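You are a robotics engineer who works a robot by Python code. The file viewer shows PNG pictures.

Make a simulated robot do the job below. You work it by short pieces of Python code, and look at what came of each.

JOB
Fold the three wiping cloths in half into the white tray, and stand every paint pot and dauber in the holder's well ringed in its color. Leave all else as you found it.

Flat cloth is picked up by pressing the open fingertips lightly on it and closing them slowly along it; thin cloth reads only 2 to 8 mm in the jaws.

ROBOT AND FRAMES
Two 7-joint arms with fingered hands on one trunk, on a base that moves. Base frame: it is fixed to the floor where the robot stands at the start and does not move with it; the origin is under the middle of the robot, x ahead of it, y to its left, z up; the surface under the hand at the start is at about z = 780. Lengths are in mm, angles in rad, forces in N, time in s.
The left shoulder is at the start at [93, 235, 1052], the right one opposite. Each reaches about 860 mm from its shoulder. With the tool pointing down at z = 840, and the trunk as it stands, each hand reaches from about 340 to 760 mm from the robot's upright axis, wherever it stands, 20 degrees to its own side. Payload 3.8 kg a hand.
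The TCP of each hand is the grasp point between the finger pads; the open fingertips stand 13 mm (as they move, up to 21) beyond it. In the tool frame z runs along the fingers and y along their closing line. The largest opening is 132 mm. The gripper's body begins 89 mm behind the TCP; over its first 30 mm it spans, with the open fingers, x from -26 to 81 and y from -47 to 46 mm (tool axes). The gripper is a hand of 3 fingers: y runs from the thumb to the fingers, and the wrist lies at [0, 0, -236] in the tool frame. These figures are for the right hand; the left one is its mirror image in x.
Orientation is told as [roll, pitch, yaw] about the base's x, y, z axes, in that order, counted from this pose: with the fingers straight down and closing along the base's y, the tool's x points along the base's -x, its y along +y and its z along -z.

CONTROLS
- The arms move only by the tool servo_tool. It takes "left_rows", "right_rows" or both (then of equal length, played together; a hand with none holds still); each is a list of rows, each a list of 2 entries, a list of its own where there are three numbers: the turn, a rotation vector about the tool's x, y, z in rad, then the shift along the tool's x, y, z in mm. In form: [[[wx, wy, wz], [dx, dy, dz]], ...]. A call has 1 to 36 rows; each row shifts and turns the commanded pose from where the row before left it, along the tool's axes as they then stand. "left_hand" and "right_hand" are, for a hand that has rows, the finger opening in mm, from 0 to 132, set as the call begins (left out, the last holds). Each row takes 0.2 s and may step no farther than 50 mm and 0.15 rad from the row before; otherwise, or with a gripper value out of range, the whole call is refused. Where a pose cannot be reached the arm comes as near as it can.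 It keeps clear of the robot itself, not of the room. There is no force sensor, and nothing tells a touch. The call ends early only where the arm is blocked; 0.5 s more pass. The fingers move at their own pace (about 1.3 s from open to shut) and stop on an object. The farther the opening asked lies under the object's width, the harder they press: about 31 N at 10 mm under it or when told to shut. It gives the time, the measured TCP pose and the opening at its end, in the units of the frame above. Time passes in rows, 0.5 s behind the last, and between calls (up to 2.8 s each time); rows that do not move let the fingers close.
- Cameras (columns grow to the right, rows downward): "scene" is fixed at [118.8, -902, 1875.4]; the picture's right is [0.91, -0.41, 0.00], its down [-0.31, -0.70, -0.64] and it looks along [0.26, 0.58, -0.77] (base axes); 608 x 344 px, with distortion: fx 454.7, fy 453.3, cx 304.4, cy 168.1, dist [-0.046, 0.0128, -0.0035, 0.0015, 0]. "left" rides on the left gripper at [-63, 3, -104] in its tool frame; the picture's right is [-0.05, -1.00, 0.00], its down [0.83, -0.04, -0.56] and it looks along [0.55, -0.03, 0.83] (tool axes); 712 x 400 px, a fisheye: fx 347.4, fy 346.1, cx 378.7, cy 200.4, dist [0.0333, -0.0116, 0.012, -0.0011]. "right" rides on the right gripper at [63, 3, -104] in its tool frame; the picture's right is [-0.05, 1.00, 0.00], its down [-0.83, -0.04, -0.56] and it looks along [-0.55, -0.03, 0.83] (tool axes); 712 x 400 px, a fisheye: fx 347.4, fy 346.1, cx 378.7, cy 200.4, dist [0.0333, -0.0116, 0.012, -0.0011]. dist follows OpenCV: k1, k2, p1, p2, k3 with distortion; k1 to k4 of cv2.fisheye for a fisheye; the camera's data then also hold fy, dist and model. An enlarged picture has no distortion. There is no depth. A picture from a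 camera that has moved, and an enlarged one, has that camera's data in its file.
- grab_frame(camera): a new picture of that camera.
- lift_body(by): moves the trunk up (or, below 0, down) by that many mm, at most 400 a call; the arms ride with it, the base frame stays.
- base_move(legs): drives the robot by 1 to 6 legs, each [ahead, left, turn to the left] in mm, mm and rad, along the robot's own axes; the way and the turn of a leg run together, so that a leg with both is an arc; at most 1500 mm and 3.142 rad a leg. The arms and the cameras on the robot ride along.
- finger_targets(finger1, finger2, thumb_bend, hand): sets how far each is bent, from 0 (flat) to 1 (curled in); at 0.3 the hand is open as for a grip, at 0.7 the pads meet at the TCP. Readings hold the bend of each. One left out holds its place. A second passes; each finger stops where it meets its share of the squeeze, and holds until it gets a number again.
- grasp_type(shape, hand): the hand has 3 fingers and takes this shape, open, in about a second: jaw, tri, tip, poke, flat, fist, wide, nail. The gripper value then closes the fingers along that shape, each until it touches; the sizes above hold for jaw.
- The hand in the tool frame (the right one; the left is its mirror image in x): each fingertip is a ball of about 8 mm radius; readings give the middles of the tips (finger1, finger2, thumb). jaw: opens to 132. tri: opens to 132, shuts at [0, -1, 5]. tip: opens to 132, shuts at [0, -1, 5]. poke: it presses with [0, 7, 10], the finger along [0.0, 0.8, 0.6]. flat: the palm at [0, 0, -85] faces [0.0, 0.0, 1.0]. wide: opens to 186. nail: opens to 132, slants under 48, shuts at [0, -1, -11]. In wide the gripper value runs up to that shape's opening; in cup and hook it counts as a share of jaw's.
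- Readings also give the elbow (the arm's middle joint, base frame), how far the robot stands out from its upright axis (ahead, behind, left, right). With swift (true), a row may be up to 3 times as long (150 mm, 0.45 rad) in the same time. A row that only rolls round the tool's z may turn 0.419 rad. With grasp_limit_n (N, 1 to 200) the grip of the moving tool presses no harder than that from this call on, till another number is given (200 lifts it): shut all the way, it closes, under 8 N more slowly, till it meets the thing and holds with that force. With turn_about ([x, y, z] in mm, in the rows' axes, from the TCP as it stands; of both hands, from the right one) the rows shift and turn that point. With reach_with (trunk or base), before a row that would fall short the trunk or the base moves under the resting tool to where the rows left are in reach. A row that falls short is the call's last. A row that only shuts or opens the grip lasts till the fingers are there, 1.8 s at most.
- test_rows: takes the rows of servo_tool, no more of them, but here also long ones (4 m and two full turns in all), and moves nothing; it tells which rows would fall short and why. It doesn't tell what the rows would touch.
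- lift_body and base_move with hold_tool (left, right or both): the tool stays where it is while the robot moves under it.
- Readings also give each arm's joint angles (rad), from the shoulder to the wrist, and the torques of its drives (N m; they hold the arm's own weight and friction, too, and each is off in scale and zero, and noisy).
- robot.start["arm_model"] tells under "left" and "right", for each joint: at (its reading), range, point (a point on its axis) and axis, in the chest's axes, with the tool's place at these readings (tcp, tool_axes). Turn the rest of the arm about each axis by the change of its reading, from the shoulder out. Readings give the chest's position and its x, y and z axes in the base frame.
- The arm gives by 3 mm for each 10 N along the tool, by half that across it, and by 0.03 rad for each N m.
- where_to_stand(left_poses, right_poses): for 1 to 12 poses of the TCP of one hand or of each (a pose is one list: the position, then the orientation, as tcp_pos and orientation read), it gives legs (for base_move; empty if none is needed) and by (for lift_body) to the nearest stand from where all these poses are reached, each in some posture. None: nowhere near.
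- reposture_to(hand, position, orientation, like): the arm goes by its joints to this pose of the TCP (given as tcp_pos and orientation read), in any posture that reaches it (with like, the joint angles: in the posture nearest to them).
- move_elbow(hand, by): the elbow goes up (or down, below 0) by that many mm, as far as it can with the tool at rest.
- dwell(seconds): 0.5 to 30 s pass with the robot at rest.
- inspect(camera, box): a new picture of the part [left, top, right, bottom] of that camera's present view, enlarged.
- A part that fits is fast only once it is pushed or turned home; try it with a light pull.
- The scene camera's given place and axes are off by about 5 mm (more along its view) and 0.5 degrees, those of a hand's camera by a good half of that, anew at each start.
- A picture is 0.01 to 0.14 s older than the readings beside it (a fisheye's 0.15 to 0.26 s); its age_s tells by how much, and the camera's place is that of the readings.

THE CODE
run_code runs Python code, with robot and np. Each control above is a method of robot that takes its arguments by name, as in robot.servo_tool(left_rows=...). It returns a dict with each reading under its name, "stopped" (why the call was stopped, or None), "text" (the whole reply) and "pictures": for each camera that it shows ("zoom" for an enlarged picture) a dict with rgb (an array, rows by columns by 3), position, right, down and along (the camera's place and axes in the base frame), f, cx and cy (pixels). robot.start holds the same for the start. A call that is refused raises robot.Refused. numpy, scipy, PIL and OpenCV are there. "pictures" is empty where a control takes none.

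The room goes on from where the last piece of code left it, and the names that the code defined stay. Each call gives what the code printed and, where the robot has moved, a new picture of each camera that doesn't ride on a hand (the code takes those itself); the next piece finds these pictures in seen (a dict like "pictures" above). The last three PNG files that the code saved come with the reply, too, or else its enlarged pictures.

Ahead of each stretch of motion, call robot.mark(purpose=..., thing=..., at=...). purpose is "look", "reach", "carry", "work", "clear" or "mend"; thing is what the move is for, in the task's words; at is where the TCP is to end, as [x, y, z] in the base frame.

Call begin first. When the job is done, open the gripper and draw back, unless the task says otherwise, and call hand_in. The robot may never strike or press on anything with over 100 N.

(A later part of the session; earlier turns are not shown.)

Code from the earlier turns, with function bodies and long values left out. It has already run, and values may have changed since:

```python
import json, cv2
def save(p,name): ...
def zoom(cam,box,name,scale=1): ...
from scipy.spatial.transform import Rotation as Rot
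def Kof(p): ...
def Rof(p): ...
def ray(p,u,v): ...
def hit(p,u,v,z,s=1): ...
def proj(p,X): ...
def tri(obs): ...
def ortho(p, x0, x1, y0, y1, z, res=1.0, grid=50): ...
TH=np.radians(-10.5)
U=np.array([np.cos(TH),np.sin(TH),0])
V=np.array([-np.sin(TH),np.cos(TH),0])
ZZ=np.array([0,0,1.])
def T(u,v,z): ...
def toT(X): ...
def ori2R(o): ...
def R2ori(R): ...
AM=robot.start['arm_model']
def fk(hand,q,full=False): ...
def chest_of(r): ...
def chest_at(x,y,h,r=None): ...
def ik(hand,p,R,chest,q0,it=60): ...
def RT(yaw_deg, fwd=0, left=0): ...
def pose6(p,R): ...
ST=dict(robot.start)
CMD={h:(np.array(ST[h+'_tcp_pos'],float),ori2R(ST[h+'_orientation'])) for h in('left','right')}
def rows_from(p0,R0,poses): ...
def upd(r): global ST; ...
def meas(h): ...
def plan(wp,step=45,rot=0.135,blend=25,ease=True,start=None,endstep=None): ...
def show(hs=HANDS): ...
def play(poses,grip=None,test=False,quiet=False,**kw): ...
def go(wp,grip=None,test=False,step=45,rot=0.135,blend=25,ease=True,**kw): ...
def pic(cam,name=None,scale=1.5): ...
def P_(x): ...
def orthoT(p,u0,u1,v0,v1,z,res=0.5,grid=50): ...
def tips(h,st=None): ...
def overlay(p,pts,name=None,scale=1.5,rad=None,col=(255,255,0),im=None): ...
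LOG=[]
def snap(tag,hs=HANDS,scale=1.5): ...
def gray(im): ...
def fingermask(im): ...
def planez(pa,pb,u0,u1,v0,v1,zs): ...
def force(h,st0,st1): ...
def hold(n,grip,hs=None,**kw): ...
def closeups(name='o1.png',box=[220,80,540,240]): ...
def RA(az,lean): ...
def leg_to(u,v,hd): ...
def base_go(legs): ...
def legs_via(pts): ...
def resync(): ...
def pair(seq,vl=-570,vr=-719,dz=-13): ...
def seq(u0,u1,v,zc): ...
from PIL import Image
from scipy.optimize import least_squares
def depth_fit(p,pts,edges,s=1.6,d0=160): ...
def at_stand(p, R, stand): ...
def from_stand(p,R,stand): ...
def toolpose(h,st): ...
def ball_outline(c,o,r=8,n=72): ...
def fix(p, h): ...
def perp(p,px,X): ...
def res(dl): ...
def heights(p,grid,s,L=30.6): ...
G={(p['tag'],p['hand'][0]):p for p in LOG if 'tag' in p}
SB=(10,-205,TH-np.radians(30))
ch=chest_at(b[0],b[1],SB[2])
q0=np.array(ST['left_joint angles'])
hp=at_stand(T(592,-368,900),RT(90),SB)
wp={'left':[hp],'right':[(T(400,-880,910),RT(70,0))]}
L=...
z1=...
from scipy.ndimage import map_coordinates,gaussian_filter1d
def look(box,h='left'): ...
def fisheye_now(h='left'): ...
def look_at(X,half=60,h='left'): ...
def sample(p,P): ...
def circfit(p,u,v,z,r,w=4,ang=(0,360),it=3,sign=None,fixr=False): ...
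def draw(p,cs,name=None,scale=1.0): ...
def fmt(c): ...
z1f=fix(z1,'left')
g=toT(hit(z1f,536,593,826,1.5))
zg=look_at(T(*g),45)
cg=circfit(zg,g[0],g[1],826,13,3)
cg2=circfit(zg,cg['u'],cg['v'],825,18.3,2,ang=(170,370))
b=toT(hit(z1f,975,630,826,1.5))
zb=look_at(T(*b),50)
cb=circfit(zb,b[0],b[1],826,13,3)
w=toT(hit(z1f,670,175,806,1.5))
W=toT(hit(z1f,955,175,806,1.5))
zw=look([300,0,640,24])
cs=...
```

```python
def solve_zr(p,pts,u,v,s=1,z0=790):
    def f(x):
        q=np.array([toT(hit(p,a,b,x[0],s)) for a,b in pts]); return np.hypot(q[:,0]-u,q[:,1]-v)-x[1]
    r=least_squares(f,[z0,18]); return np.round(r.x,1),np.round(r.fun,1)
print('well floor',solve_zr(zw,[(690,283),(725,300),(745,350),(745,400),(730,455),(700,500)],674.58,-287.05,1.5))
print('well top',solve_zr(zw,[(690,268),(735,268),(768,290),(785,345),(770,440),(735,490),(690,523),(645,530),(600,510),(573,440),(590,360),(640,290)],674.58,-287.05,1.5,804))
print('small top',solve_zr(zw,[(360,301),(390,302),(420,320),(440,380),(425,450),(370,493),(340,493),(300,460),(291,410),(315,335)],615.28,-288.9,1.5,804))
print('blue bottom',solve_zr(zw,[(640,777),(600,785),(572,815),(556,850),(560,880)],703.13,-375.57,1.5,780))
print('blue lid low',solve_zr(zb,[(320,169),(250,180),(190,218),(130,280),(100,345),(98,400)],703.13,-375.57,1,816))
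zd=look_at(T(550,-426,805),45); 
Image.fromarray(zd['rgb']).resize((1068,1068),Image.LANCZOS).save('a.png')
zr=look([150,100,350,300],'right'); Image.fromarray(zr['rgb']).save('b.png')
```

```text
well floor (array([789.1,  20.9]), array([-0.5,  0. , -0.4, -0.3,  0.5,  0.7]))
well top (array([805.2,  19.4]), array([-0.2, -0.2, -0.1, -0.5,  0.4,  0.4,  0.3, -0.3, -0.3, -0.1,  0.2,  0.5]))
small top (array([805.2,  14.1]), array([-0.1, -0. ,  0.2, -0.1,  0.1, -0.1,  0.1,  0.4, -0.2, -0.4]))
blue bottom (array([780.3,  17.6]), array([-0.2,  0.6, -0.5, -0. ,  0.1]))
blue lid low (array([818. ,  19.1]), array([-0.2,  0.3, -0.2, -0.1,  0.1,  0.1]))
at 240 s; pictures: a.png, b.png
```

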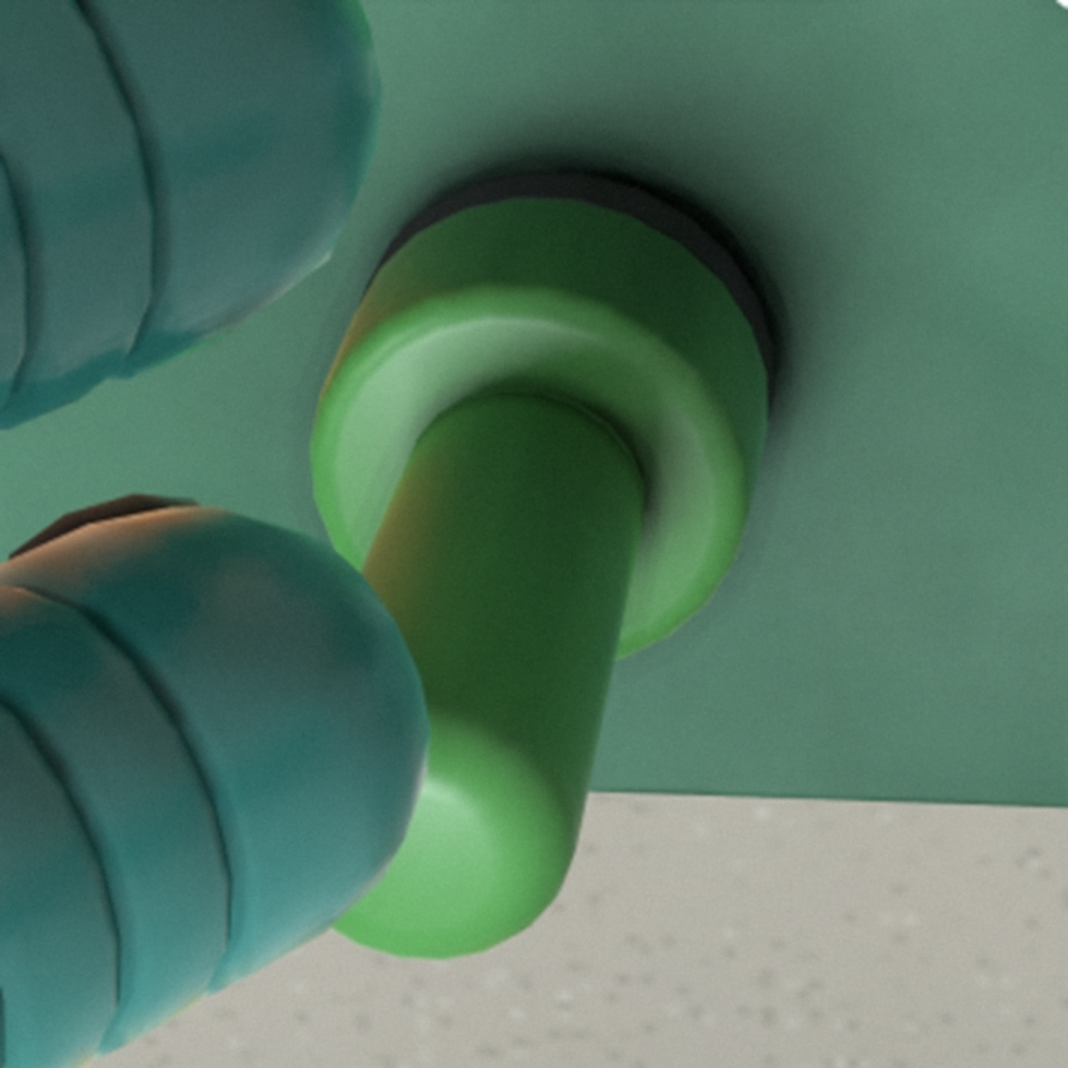

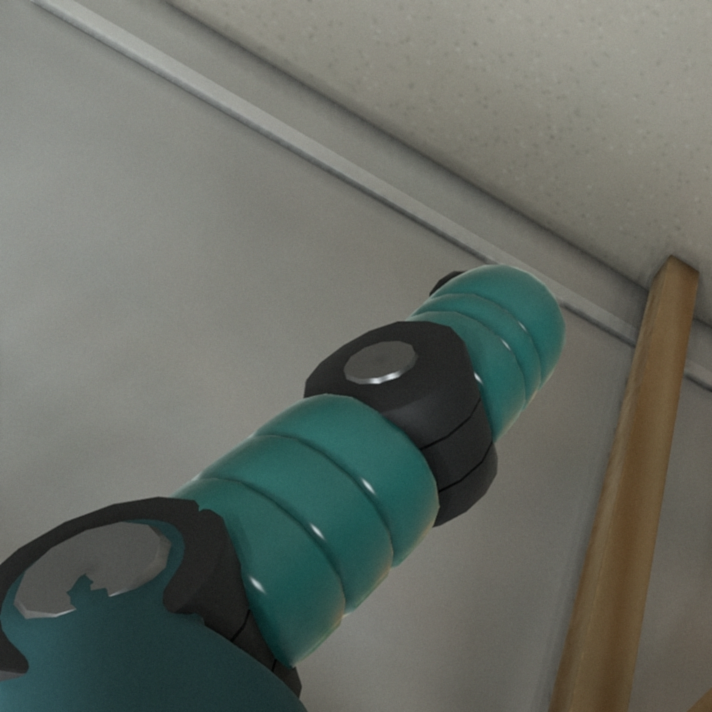

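```python
def goto(seq,**kw): return go({'left':seq},**kw)
def zerr():
    p,R=meas('left'); return toT(p-CMD['left'][0])
robot.mark(purpose='reach',thing='green paint pot',at=list(T(592,-370.7,820)))
goto([(T(592,-370.7,820),RT(90))],step=32)
zg2=look_at(T(591,-371,826),90)
def tri_circle(p1,c1,p2,z0):
    # height at which two views of one circle give the same radius
    c2=circfit(p2,c1['u'],c1['v'],z0,c1['r'],4); o1,o2=toT(p1['position']),toT(p2['position'])
    k1=c1['r']/(o1[2]-c1['z']); k2=c2['r']/(o2[2]-c2['z']); z=(k1*o1[2]-k2*o2[2])/(k1-k2)
    at=lambda o,c:(o+(np.array([c['u'],c['v'],c['z']])-o)*(o[2]-z)/(o[2]-c['z']))
    return z,k1*(o1[2]-z),at(o1,c1),at(o2,c2),c2
z,r,a1,a2,c2=tri_circle(zg,cg,zg2,826); print(round(z,2),round(r,2),np.round(a1,2),np.round(a2,2),fmt(c2))
im=draw(zg2,[c2]); o=np.array(zg2['position'])
for c in tips('left'): cv2.polylines(im,[np.round(proj(zg2,ball_outline(c,o))*8).astype(np.int32)],True,(255,255,0),1,cv2.LINE_AA,3)
Image.fromarray(im).resize((1068,1068),Image.LANCZOS).save('a.png')
```

```text
left uvz [ 591.9 -369.8  819.2] err [-0.1  0.9 -0.8] rot err [-0.005, -0.001, -0.001] w 55.8 q [1.92, 0.96, -1.29, 1.48, -1.54, 1.54, 1.47] elb [ 532.6  -75.2 1063. ]
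clock 241.7 chest [9.0, -233.2, 1050.5] base [-23.9, -205.7, -0.71] stopped None
850.36 11.4 [ 590.5 -362.9  850.4] [ 590.5 -354.7  850.4] {'u': 591.26, 'v': -369.91, 'z': 826, 'r': 15.17, 'n': 53}
at 242 s; pictures: scene, a.png
```

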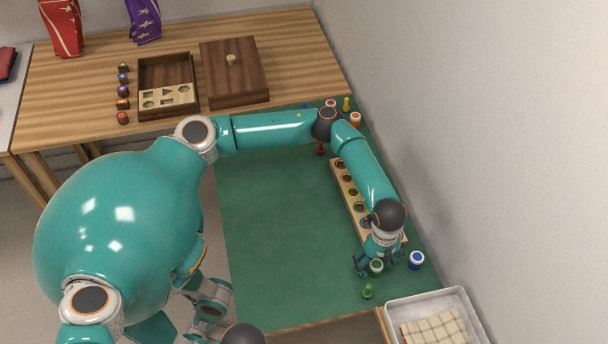

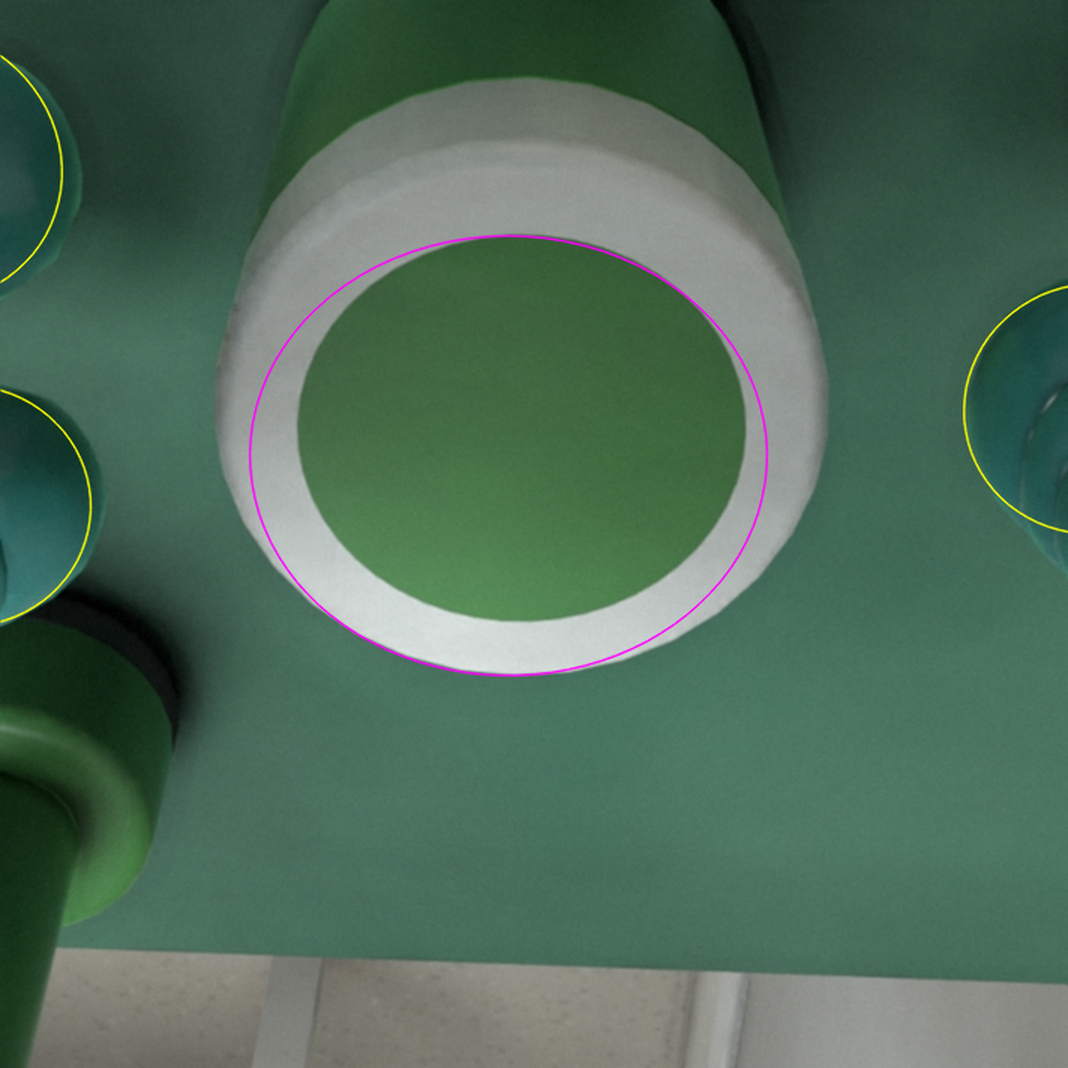

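```python
SG_={'green':(1,0.3,1),'blue':(1,1,0),'red':(0,1,1),'yellow':(0,0,1),'orange':(0,0.5,1),'purple':(1,1,0.3)}
def at_r(p,c,r):
    o=toT(p['position']); return o+(np.array([c['u'],c['v'],c['z']])-o)*r/c['r']
c2=circfit(zg2,591.2,-369,826,13.2,4,sign=SG_['green']); print(fmt(c2))
for r in (12.8,13.0,13.2,13.4,13.6): print(r,np.round(at_r(zg,cg,r),1),np.round(at_r(zg2,c2,r),1))
print([np.round(toT(t),1).tolist() for t in tips('left')])
print(toT(zg['position']),toT(zg2['position']))
```

```text
{'u': 591.91, 'v': -367.73, 'z': 826, 'r': 13.06, 'n': 120}
12.8 [ 591.  -369.   831.4] [ 591.8 -366.6  827.9]
13.0 [ 591.1 -369.9  828.7] [ 591.9 -367.5  826.4]
13.2 [ 591.2 -370.7  826. ] [ 592.  -368.4  824.9]
13.4 [ 591.2 -371.6  823.3] [ 592.  -369.3  823.4]
13.6 [ 591.3 -372.5  820.6] [ 592.1 -370.2  821.9]
[[555.8, -357.3, 814.7], [555.8, -381.6, 814.4], [628.7, -370.2, 815.1]]
[ 586.2 -313.1 1005.2] [ 588.2 -308.5  924.1]
at 242 s; pictures: none, as the robot has not moved
```

```python
A=[]
for p in LOG:
    if p.get('hand')=='left' and 'st' in p and 'tag' in p:
        tp,R=toolpose('left',p['st']); Rc=R.T@Rof(p)
        A.append(np.r_[R.T@(np.array(p['position'])-tp),Rot.from_matrix(Rc).as_rotvec()*1000])
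A=np.array(A); print(len(A)); print(np.round(A[-14:],1)); print(np.round(A.mean(0),2),np.round(A.std(0),2))
r=robot.inspect(camera='left',box=[300,100,460,240]); print([k for k in r]); print(r['text'][:600])
```

```text
62
[[  -63.4     5.4  -104.4  -453.2   479.4 -1572. ]
 [  -63.1     5.1  -103.8  -453.4   477.9 -1570.6]
 [  -63.2     5.4  -103.7  -452.6   478.6 -1570.3]
 [  -63.3     5.2  -103.5  -454.1   478.4 -1571.1]
 [  -62.6     5.2  -103.5  -453.3   480.7 -1570.1]
 [  -63.2     5.   -103.3  -453.6   477.  -1570.6]
 [  -63.5     5.   -103.1  -454.1   478.9 -1569.7]
 [  -63.2     5.1  -103.4  -453.    479.  -1569.4]
 [  -63.4     4.8  -103.3  -454.5   479.  -1569.6]
 [  -64.2     4.6  -103.7  -456.2   477.1 -1570.4]
 [  -63.4     5.   -104.5  -454.6   478.4 -1571.9]
 [  -63.2     5.3  -103.6  -453.8   478.6 -1570.9]
 [  -63.3     5.5  -103.8  -452.9   479.3 -1570.8]
 [  -63.2     4.8  -103.4  -453.9   477.5 -1569.9]]
[  -63.4     5.1  -103.8  -453.3   478.6 -1570.8] [0.2 0.2 0.5 0.9 0.8 0.9]
['stopped', 'text', '4.26 times; it has an f, cx and cy of its own', 'pictures']
4.26 times; it has an f, cx and cy of its own
at 242 s; pictures: 523_zoom.png
```

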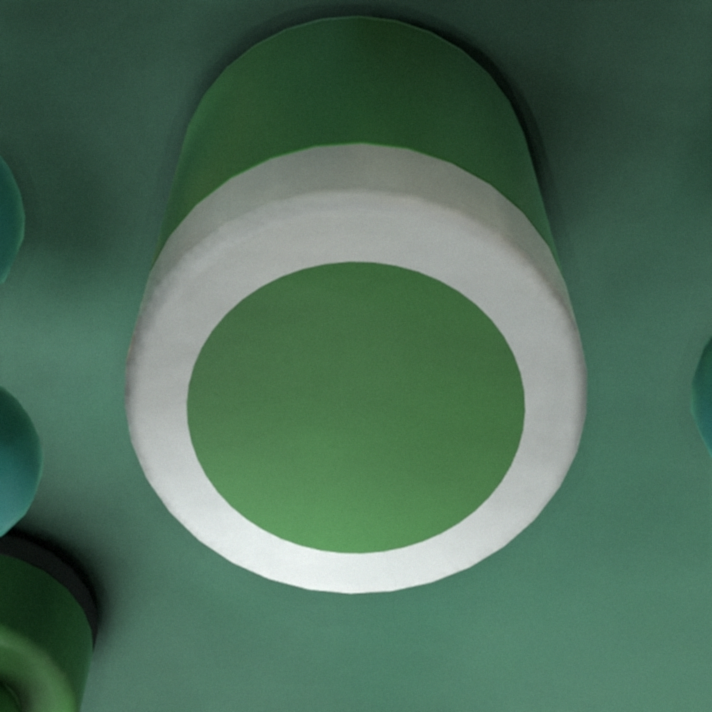

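```python
RD=13.4
def pot_in_tool(col,guess=(0,0.9,-6),show_=None):
    tp,R=toolpose('left',ST); X=toT(tp+R@np.array(guess)); z=look_at(T(*X),90)
    c=circfit(z,X[0],X[1],X[2],RD,4,sign=SG_[col]); Y=at_r(z,c,RD)
    if show_: draw(z,[c],show_)
    return R.T@(T(*Y)-tp),Y,c['n'],z
goto_=goto
play({'left':[(T(592.5,-370.2,818),RT(90))]},grip={'left':0},grasp_limit_n=10)
PT,Y,n,zz=pot_in_tool('green',show_='a.png'); print(np.round(PT,1),np.round(Y,1),n,np.round(ST['left_fingertips'],1).tolist())
```

```text
left uvz [ 593.1 -369.4  817.9] err [ 0.6  0.8 -0.1] rot err [-0.005, -0.001, -0.001] w 43.0 q [1.92, 0.96, -1.29, 1.48, -1.54, 1.54, 1.47] elb [ 532.6  -75.2 1061.9]
clock 242.4 chest [9.1, -233.1, 1050.5] base [-23.9, -205.7, -0.71] stopped None
[-0.   1.1 -7.6] [ 591.9 -369.3  825.5] 120 [[-12.2, 29.0, 5.1], [12.1, 29.0, 5.7], [0.0, -31.4, 4.2]]
at 243 s; pictures: scene, a.png
```

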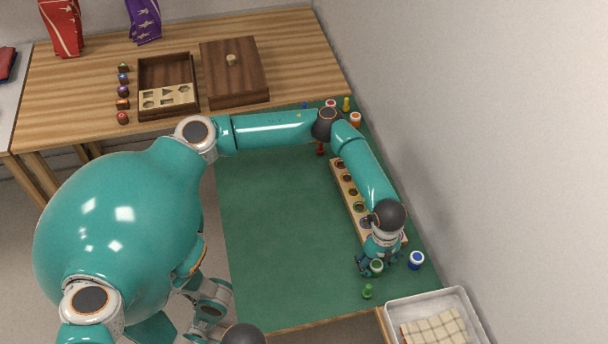

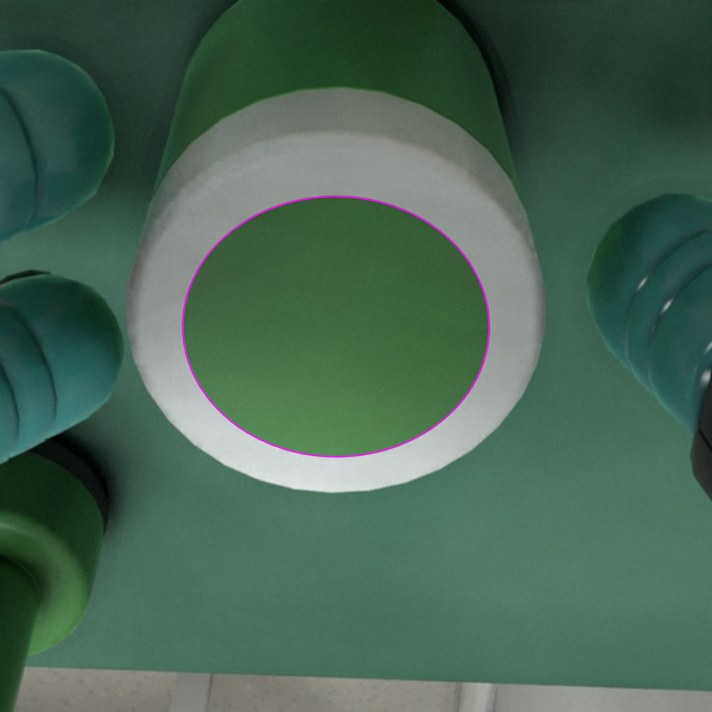

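```python
r=robot.grab_frame(camera='left'); print(r['text'][:400])
for k in range(2):
    PT,Y,n,zz=pot_in_tool('green',show_='a.png'); print(np.round(PT,1),np.round(Y,1),n,np.round(toT(zz['position']),1),zz['f'],zz.get('age_s'))
print(zg2['f'],zg2['cx'],zg2['cy'],zz['cx'],zz['cy'])
```

```text
taken
[-0.3  0.9 -7.8] [ 592.1 -369.1  825.7] 120 [ 589.  -308.2  922.6] 1310.6 0.205
[-0.3  0.9 -7.8] [ 592.1 -369.1  825.7] 120 [ 589.  -308.2  922.6] 1310.6 0.205
1310.6 342.4 361.7 342.4 378.1
at 243 s; pictures: a.png
```

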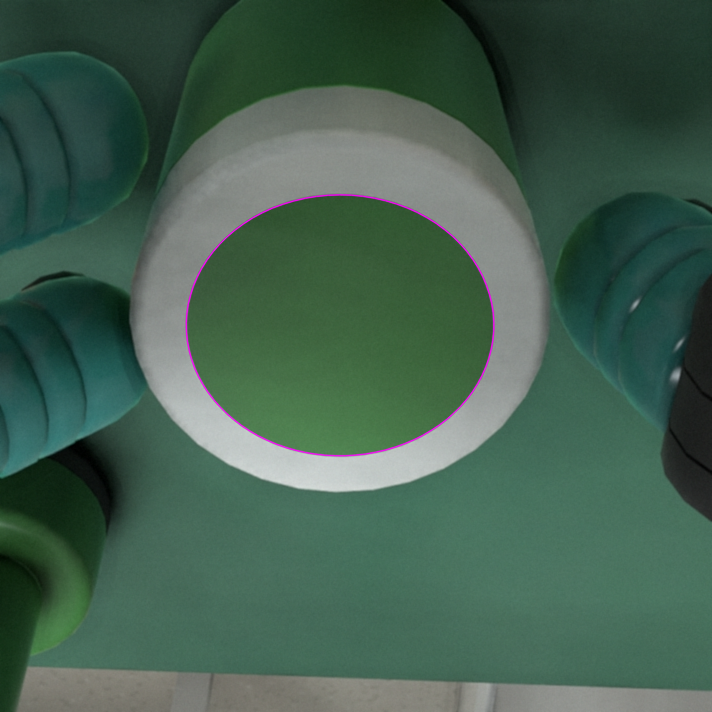

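```python
RD=13.0
upd(robot.dwell(seconds=0.5)); show(['left'])
PT,Y,n,zz=pot_in_tool('green',(0,0.9,-10),show_='a.png'); print(np.round(PT,1),np.round(Y,1),n,np.round(ST['left_fingertips'],1).tolist())
```

```text
left uvz [ 592.8 -369.6  817.9] err [ 0.3  0.6 -0.1] rot err [-0.005, -0.001, -0.001] w 29.8 q [1.92, 0.96, -1.29, 1.48, -1.54, 1.54, 1.47] elb [ 532.6  -75.2 1061.9]
clock 243.2 chest [9.0, -233.2, 1050.5] base [-23.9, -205.7, -0.71] stopped None
[ -2.1   0.2 -10.5] [ 592.6 -367.4  828.4] 120 [[-11.5, 22.5, 5.1], [12.0, 21.2, 4.8], [0.7, -24.0, 4.2]]
at 243 s; pictures: scene, a.png
```

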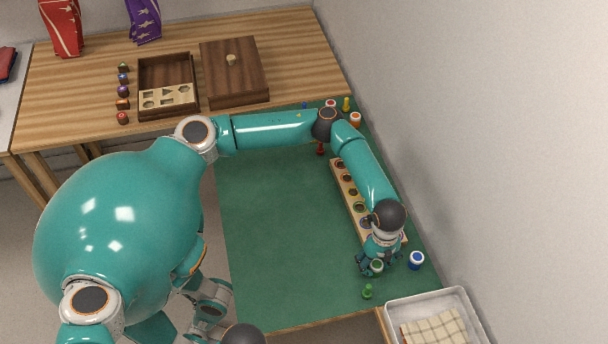

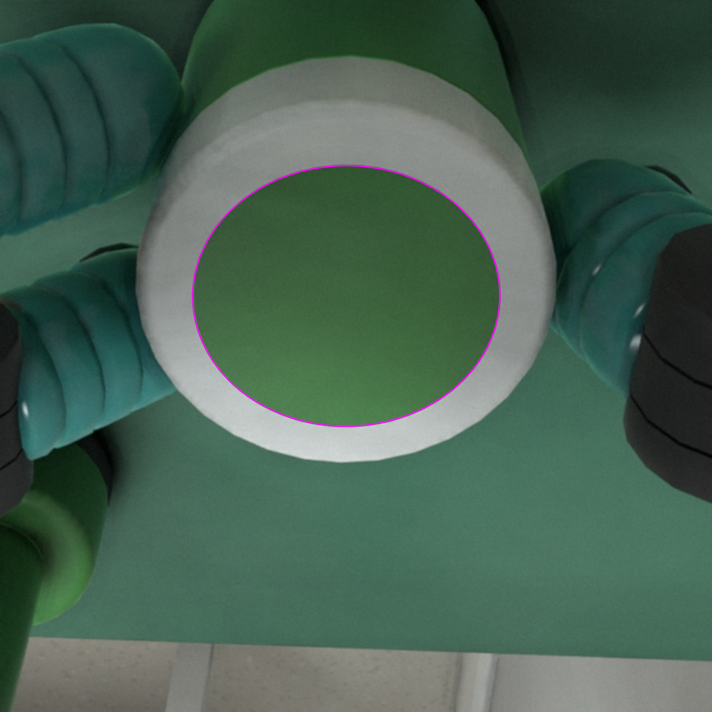

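```python
COL=['red','orange','yellow','green','blue','purple']
SW={'red':(0,1,0.6),'orange':(-0.3,0.4,0.9),'yellow':(-0.3,-0.3,1),'green':(1,0.1,0.5),'blue':(1,0.5,-0.4),'purple':(0.6,0.8,-0.2)}
HM=dict(u=673.2,v=-285.0,th=np.radians(1.8),z=809.2,pitch=57.0,row=58.4)
def well(col,big,M=None):
    M=M or HM; k=5-COL.index(col); a=0 if big else -M['row']; b=k*M['pitch']; c,s=np.cos(M['th']),np.sin(M['th'])
    return np.array([M['u']+a*c-b*s,M['v']+a*s+b*c,M['z']])
def rings(items,name=None,half=85):
    out={};ims=[]
    for col,big in items:
        W=well(col,big); z=look_at(T(*W),half); r0=26 if big else 21
        try:
            c=circfit(z,W[0],W[1],W[2],r0,4,sign=SW[col],it=4); Y=at_r(z,c,r0)
            cf=circfit(z,c['u'],c['v'],W[2],r0,1.5,sign=SW[col],fixr=True,it=2)
        except Exception as e: print(col,big,'failed',e); continue
        out[col,big]=(Y,c,cf,z); print(col,'big' if big else 'small','free',np.round(Y,1),c['n'],'fixed z',round(cf['u'],1),round(cf['v'],1),cf['n'],'model',np.round(W,1)); ims.append(cv2.resize(draw(z,[c]),(534,534),interpolation=cv2.INTER_AREA))
    if name: Image.fromarray(np.hstack(ims)).save(name)
    return out
W=well('green',1); print(W)
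robot.mark(purpose='carry',thing='green paint pot',at=list(T(W[0],W[1],828)))
goto([(T(593,-368,862),RT(90)),(T(W[0]-6,W[1]-20,872),RT(90)),(T(W[0],W[1]-2,856),RT(90))],step=[25,40,18],blend=22)
upd(robot.dwell(seconds=0.5))
PT,Y,n,zz=pot_in_tool('green',(0,0.9,-10)); print(np.round(PT,1),np.round(Y,1),n)
O=rings([('green',1),('yellow',1),('green',0)],'a.png')
snap('p1',['left']);
```

```text
[ 669.6 -171.1  809.2]
left uvz [ 670.1 -171.6  856.2] err [0.5 1.5 0.2] rot err [0.002, 0.002, -0.002] w 28.0 q [1.82, 1.46, -1.23, 1.58, -1.44, 1.56, 1.09] elb [ 505.5   77.4 1094. ]
clock 245.6 chest [9.4, -233.1, 1050.0] base [-23.9, -205.7, -0.71] stopped None
[ -2.6   0.6 -11.1] [ 669.5 -169.4  867.5] 120
green big free [ 670.8 -173.7  810.2] 64 fixed z 670.9 -173.9 64 model [ 669.6 -171.1  809.2]
yellow big free [ 669.1 -117.6  809.6] 120 fixed z 669.1 -117.6 120 model [ 667.8 -114.1  809.2]
green small free [ 612.5 -175.6  809.5] 62 fixed z 612.3 -175.7 62 model [ 611.2 -172.9  809.2]
at 246 s; pictures: scene, a.png, l_p1.png
```

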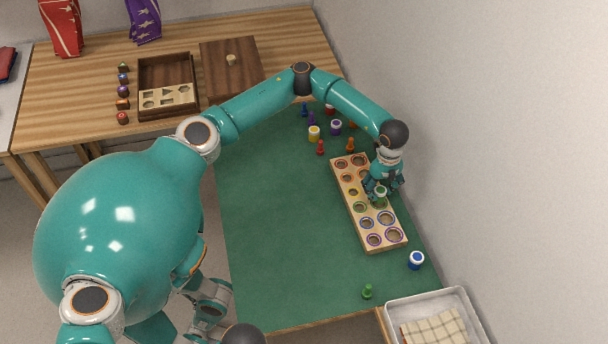

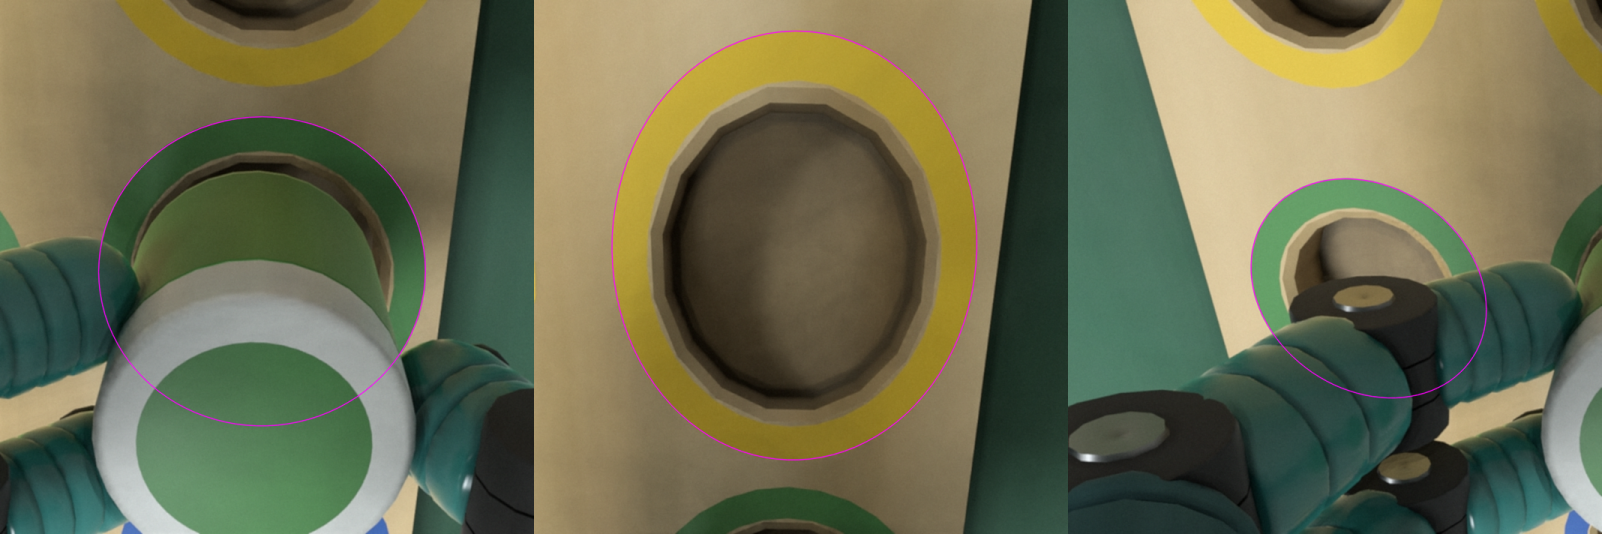

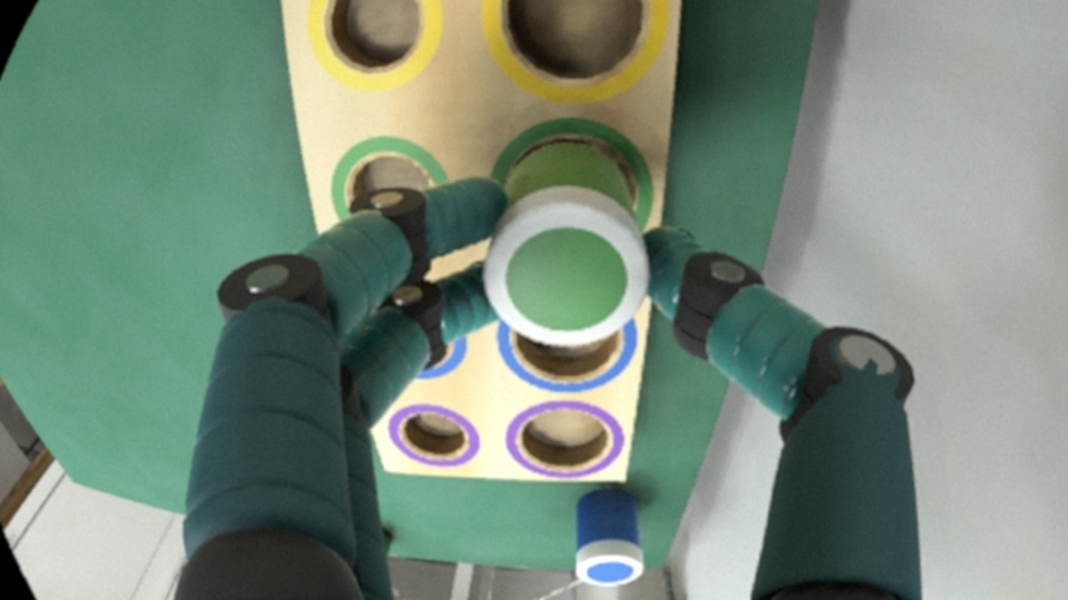

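```python
HM.update(u=674.4,v=-286.4,z=809.7,pitch=56.3)
Yt=at_r(zg2,circfit(zg2,591.2,-369,826,13.2,4,sign=SG_['green']),13.0)
zref=look_at(T(669.5,-169.4,840),95)
# reference: upright pot on the mat, seen in zw (blue) and zg (green)
Yb=at_r(zb,cb,13.0); print(np.round(Yb,1))
for H in (46,47,48,49):
    c=circfit(zb,Yb[0],Yb[1],Yb[2]-H,17.3,2,ang=(110,200),fixr=True); c1=circfit(zw,Yb[0],Yb[1],Yb[2]-H,17.3,2,ang=(90,220),fixr=True); print(H,np.round([c1['u']-Yb[0],c1['v']-Yb[1]],2),c1['n'])
cfree=circfit(zw,Yb[0],Yb[1],Yb[2]-48,17.3,2,ang=(70,230)); print(fmt(cfree))
ct=circfit(zref,Y[0],Y[1],Y[2],13,2,sign=SG_['green']); Y2=at_r(zref,ct,13)
cbm=circfit(zref,Y2[0],Y2[1],Y2[2]-47.5,17.3,2.5,ang=(20,160),fixr=True); cbf=circfit(zref,cbm['u'],cbm['v'],Y2[2]-47.5,17.3,1.2,ang=(20,160)); print(np.round(Y2,1),fmt(cbm),fmt(cbf))
draw(zref,[ct,cbm],'a.png',1.5);
```

```text
[ 701.2 -374.5  829. ]
46 [-0.  -0.3] 90
47 [0.2 0. ] 77
48 [0.6 0.2] 78
49 [ 1.  -0.1] 81
{'u': 702.99, 'v': -375.73, 'z': 780.96, 'r': 18.15, 'n': 107}
[ 669.5 -169.4  867.4] {'u': 669.55, 'v': -169.82, 'z': 819.93, 'r': 17.3, 'n': 96} {'u': 669.51, 'v': -170.95, 'z': 819.93, 'r': 18.3, 'n': 119}
at 246 s; pictures: a.png
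```

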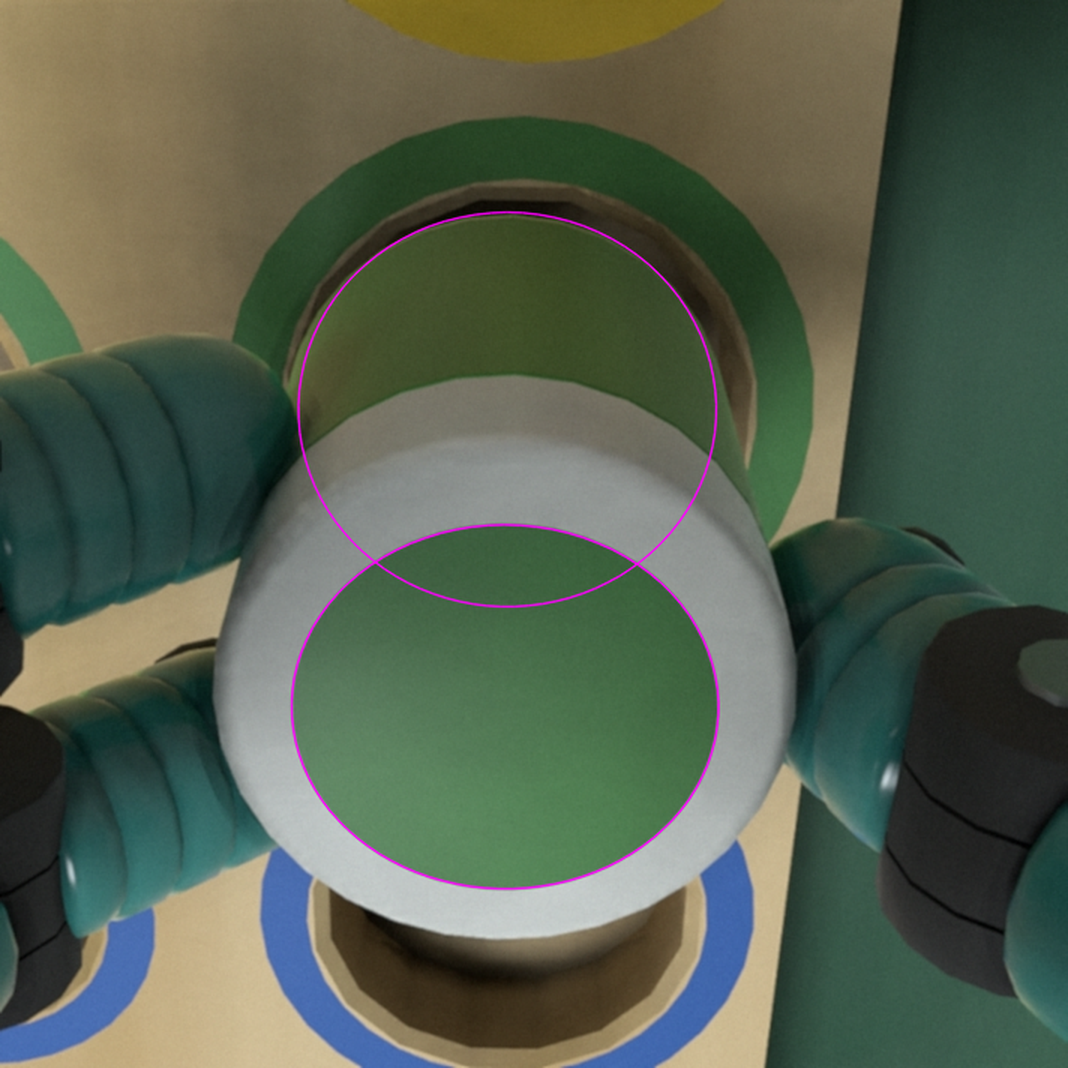

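```python
o=toT(zref['position'])
for px in ((505,1047),(505,977)):
    d=toT(hit(zref,*px,800,1.5))-o; vv=well('blue',1)[1]-19.1; print('wall z',np.round(o+d*(vv-o[1])/d[1],1))
p0=toT(CMD['left'][0]); st0=dict(ST)
tgt=p0+[1.4,-3.7,0]
goto([(T(tgt[0],tgt[1],p0[2]-6),RT(90)),(T(tgt[0],tgt[1],829),RT(90))],step=[6,10],blend=0)
print(force('left',st0,ST)[0])
PT,Y,n,zz=pot_in_tool('green',(-2,0.6,-11),show_='a.png'); print(np.round(PT,1),np.round(Y,1),n)
```

```text
wall z [ 673.3 -249.2  808.4]
wall z [ 673.3 -249.2  796.2]
left uvz [ 671.9 -176.1  831.1] err [0.9 0.7 2.1] rot err [0.002, -0.0, 0.0] w 28.2 q [1.78, 1.43, -1.24, 1.57, -1.47, 1.51, 1.09] elb [ 509.1   74.1 1084. ]
clock 247.3 chest [9.1, -233.0, 1050.1] base [-23.9, -205.7, -0.71] stopped None
[ 1.1 -1.6  2.7]
[ -2.5   0.8 -11.1] [ 671.1 -173.7  842.2] 120
at 247 s; pictures: scene, a.png
```

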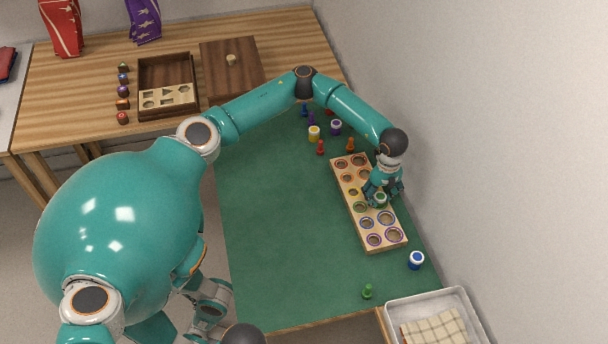

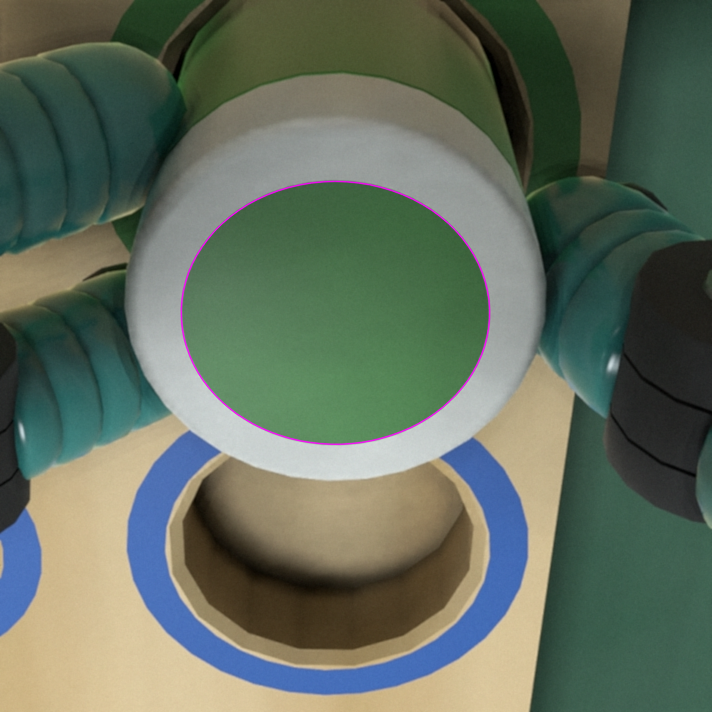

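```python
def tool_pt(p,px,xt,s=1.5):
    p=fix(p,'left'); tp,R=toolpose('left',p['st']); o=R.T@(np.array(p['position'])-tp); d=R.T@ray(p,(px[0]+.5)/s-.5,(px[1]+.5)/s-.5); return np.round(o+d*(xt-o[0])/d[0],1)
for tag,pts in (('p0',[(336,202),(226,287),(783,277),(905,373),(180,300),(952,395)]),('p1',[(387,199),(268,278),(728,271),(866,353),(220,292),(912,378)])):
    p=[q for q in LOG if q.get('tag')==tag][-1]
    print(tag,[tool_pt(p,px,xt).tolist() for px,xt in zip(pts,(-20,-21,-8.5,-9.5,-20,-9))])
```

```text
p0 [[-20.0, 49.0, -11.1], [-21.0, 54.4, -45.7], [-8.5, -45.5, -14.2], [-9.5, -58.3, -46.7], [-20.0, 62.5, -48.5], [-9.0, -66.5, -52.2]]
p1 [[-20.0, 38.4, -9.1], [-21.0, 48.3, -42.4], [-8.5, -33.1, -12.8], [-9.5, -52.5, -41.0], [-20.0, 56.3, -45.4], [-9.0, -59.8, -47.4]]
at 247 s; pictures: none, as the robot has not moved
```

```python
def ydir(yaw): return toT(RT(yaw)[:,1]*1000)/1000
def xdir(yaw): return toT(RT(yaw)[:,0]*1000)/1000
GP=np.array([-1.0,0.3])   # where a held thing's axis shows in the tool frame (x,y)
def grasp_pose(X,yaw,z,g=GP):
    q=np.array([X[0],X[1],z])-g[0]*xdir(yaw)-g[1]*ydir(yaw); return (T(*q),RT(yaw))
def leave_to(thing,X,yaw,zg,w,zt=872,w0=None,rise=None,test=False):
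    p=toT(CMD['left'][0]); R=CMD['left'][1]; g=grasp_pose(X,yaw,zg); gq=toT(g[0])
    seq=[(T(p[0],p[1],rise or zt),R),(T(gq[0],gq[1],zt),g[1])]+([g] if zg<zt else [])
    P=plan({'left':seq},step=[28,46,24][:len(seq)],blend=20,rot=0.14); P={'left':[CMD['left']]+P['left']}
    if not play(P,test=True) or test: return False
    robot.mark(purpose='reach',thing=thing,at=list(g[0]))
    play(P,grip={'left':w},grasp_limit_n=200); return True
def settle():
    # fresh pictures lag the arm; they cost no motion
    robot.grab_frame(camera='left')
leave_to('blue paint pot',(702.3,-372.5),120,821.5,52)
settle()
PT,Y,n,zz=pot_in_tool('blue',(-1,0.3,-7),show_='a.png'); print(np.round(PT,1),np.round(Y,1),n)
snap('p2',['left']);
```

```text
11 rows: every row is in reach
left uvz [ 703.1 -372.9  821.5] err [0.1 0.3 0. ] rot err [-0.001, -0.003, -0.0] w 51.0 q [1.96, 0.78, -1.3, 0.84, -1.55, 1.56, 1.54] elb [ 521.3 -135.2 1059.1]
clock 250.8 chest [8.5, -232.9, 1051.7] base [-23.9, -205.7, -0.71] stopped None
[-2.3  0.3 -6.9] [ 701.7 -371.   828.4] 120
at 251 s; pictures: scene, a.png, l_p2.png
```

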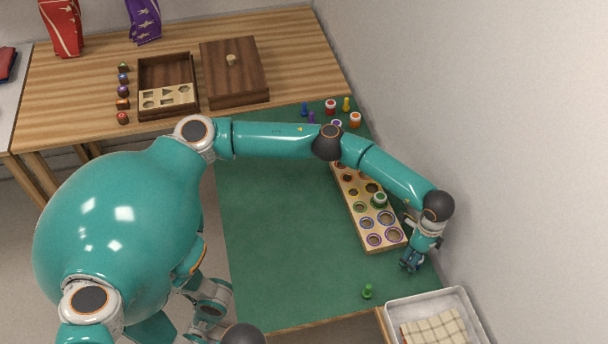

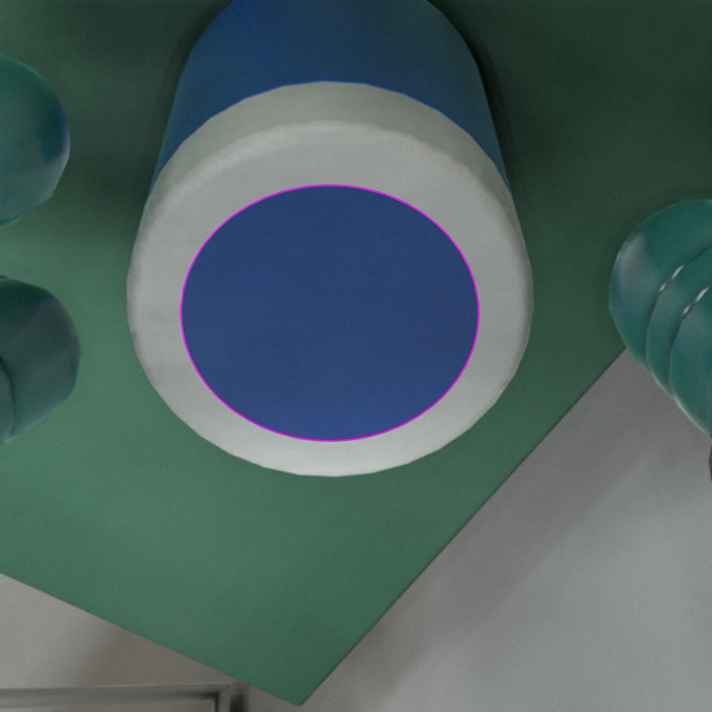

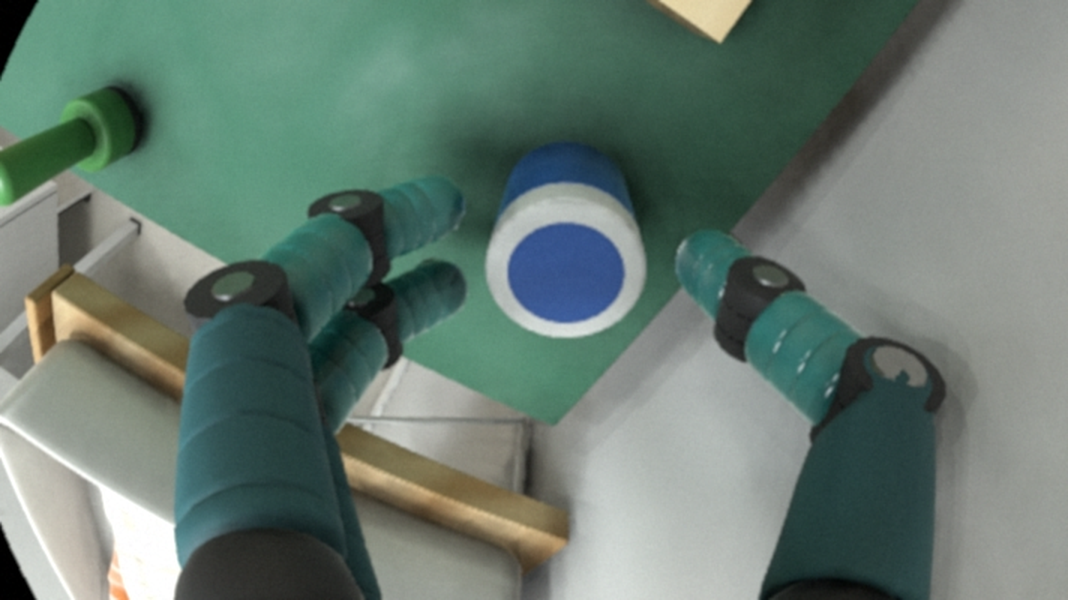

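```python
zd2=look_at(T(549,-426,805),55)
def close_on(PT,n=5,lim=10,gain=1.0):
    p,R=CMD['left']; d=gain*(PT[:2]-GP); q=p+R@np.array([d[0],d[1],0])
    play({'left':[(q,R)]*n},grip={'left':0},grasp_limit_n=lim); print(np.round(ST['left_fingertips'],1).tolist())
    return ST[[k for k in ST if k.startswith('left') and ('open' in k or 'width' in k)][0]]
def carry_to(thing,col,big,yaw,zt,zh,via=None,g=(-2.0,0.5)):
    p=toT(CMD['left'][0]); R=CMD['left'][1]; W=well(col,big); h=grasp_pose(W,yaw,zh,g); hq=toT(h[0])-ERR
    seq=[(T(p[0],p[1],zt),R)]+(via or [])+[(T(hq[0],hq[1],zt),h[1]),(T(hq[0],hq[1],zh),h[1])]
    steps=[26]+[44]*(len(seq)-2)+[18]
    P=plan({'left':seq},step=steps,blend=18,rot=0.14)
    if not play(P,test=True): return False
    robot.mark(purpose='carry',thing=thing,at=list(T(hq[0],hq[1],835)))
    play(P); settle(); return True
ERR=np.array([0.4,0.6,0])
HP=46.0
def pot_vs_well(col,ref,name='a.png',guess=(-2,0.5,-7)):
    tp,R=toolpose('left',ST); X=toT(tp+R@np.array(guess)); z=look_at(T(X[0],X[1],X[2]-27),100)
    ct=circfit(z,X[0],X[1],X[2],13,4,sign=SG_[col]); Yt=at_r(z,ct,13)
    az=np.degrees(np.arctan2(*(toT(z['position'])-Yt)[[1,0]]))
    cb_=circfit(z,Yt[0],Yt[1],Yt[2]-HP,17.3,2.0,ang=(az-65,az+65),fixr=True)
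    W=well(col,1); zs_=[]
    for rc,rb in ref:
        Wr=well(rc,rb); zq=look_at(T(*Wr),85); r0=26 if rb else 21
        c=circfit(zq,*Wr,r0,4,sign=SW[rc],it=4); Y=at_r(zq,c,r0); print(' ref',rc,rb,np.round(Y,1),c['n'],'->',np.round(Y-Wr+W,1))
        if c['n']>100: zs_.append(Y[2])
    zw_=np.mean(zs_) if zs_ else W[2]
    cw=circfit(z,W[0],W[1],zw_,26,4,sign=SW[col],it=4,fixr=True,ang=(az-100,az+100))
    print('top',np.round(Yt,1),ct['n'],'bottom',np.round([cb_['u'],cb_['v']],1),cb_['n'],'well',np.round([cw['u'],cw['v'],zw_],1),cw['n'],'model',np.round(W,1))
    draw(z,[ct,cb_,cw],name,1.2)
    return Yt,np.array([cb_['u'],cb_['v']]),np.array([cw['u'],cw['v'],zw_])
w=close_on(PT)
if 24<w<33:
    carry_to('blue paint pot','blue',1,90,868,858)
    Yt,B,Wm=pot_vs_well('blue',[('purple',1),('green',0)])
    snap('p3',['left'])
```

```text
left uvz [ 702.6 -371.2  821.4] err [ 0.2  0.9 -0.1] rot err [-0.002, -0.001, -0.0] w 30.2 q [1.96, 0.79, -1.3, 0.85, -1.55, 1.56, 1.55] elb [ 522.8 -131.8 1060. ]
clock 252.3 chest [8.8, -233.0, 1051.6] base [-23.9, -205.7, -0.71] stopped None
[[-12.1, 23.0, 5.2], [11.5, 23.1, 4.2], [-0.3, -22.3, 4.3]]
8 rows: every row is in reach
left uvz [ 673.4 -231.3  857.8] err [ 0.7  1.4 -0.2] rot err [-0.001, 0.003, -0.002] w 29.4 q [1.86, 1.29, -1.22, 1.47, -1.48, 1.59, 1.14] elb [ 523.9   27.1 1085.1]
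clock 254.3 chest [8.8, -233.1, 1051.6] base [-23.9, -205.8, -0.71] stopped None
 ref purple 1 [ 674.9 -286.2  807.3] 69 -> [ 673.1 -229.9  807.3]
 ref green 0 [ 613.1 -175.4  806.4] 120 -> [ 673.2 -229.8  806.4]
top [ 672.2 -230.9  865.7] 120 bottom [ 673.  -231.3] 115 well [ 673.1 -229.8  806.4] 112 model [ 672.6 -230.1  809.7]
at 254 s; pictures: scene, a.png, l_p3.png
```

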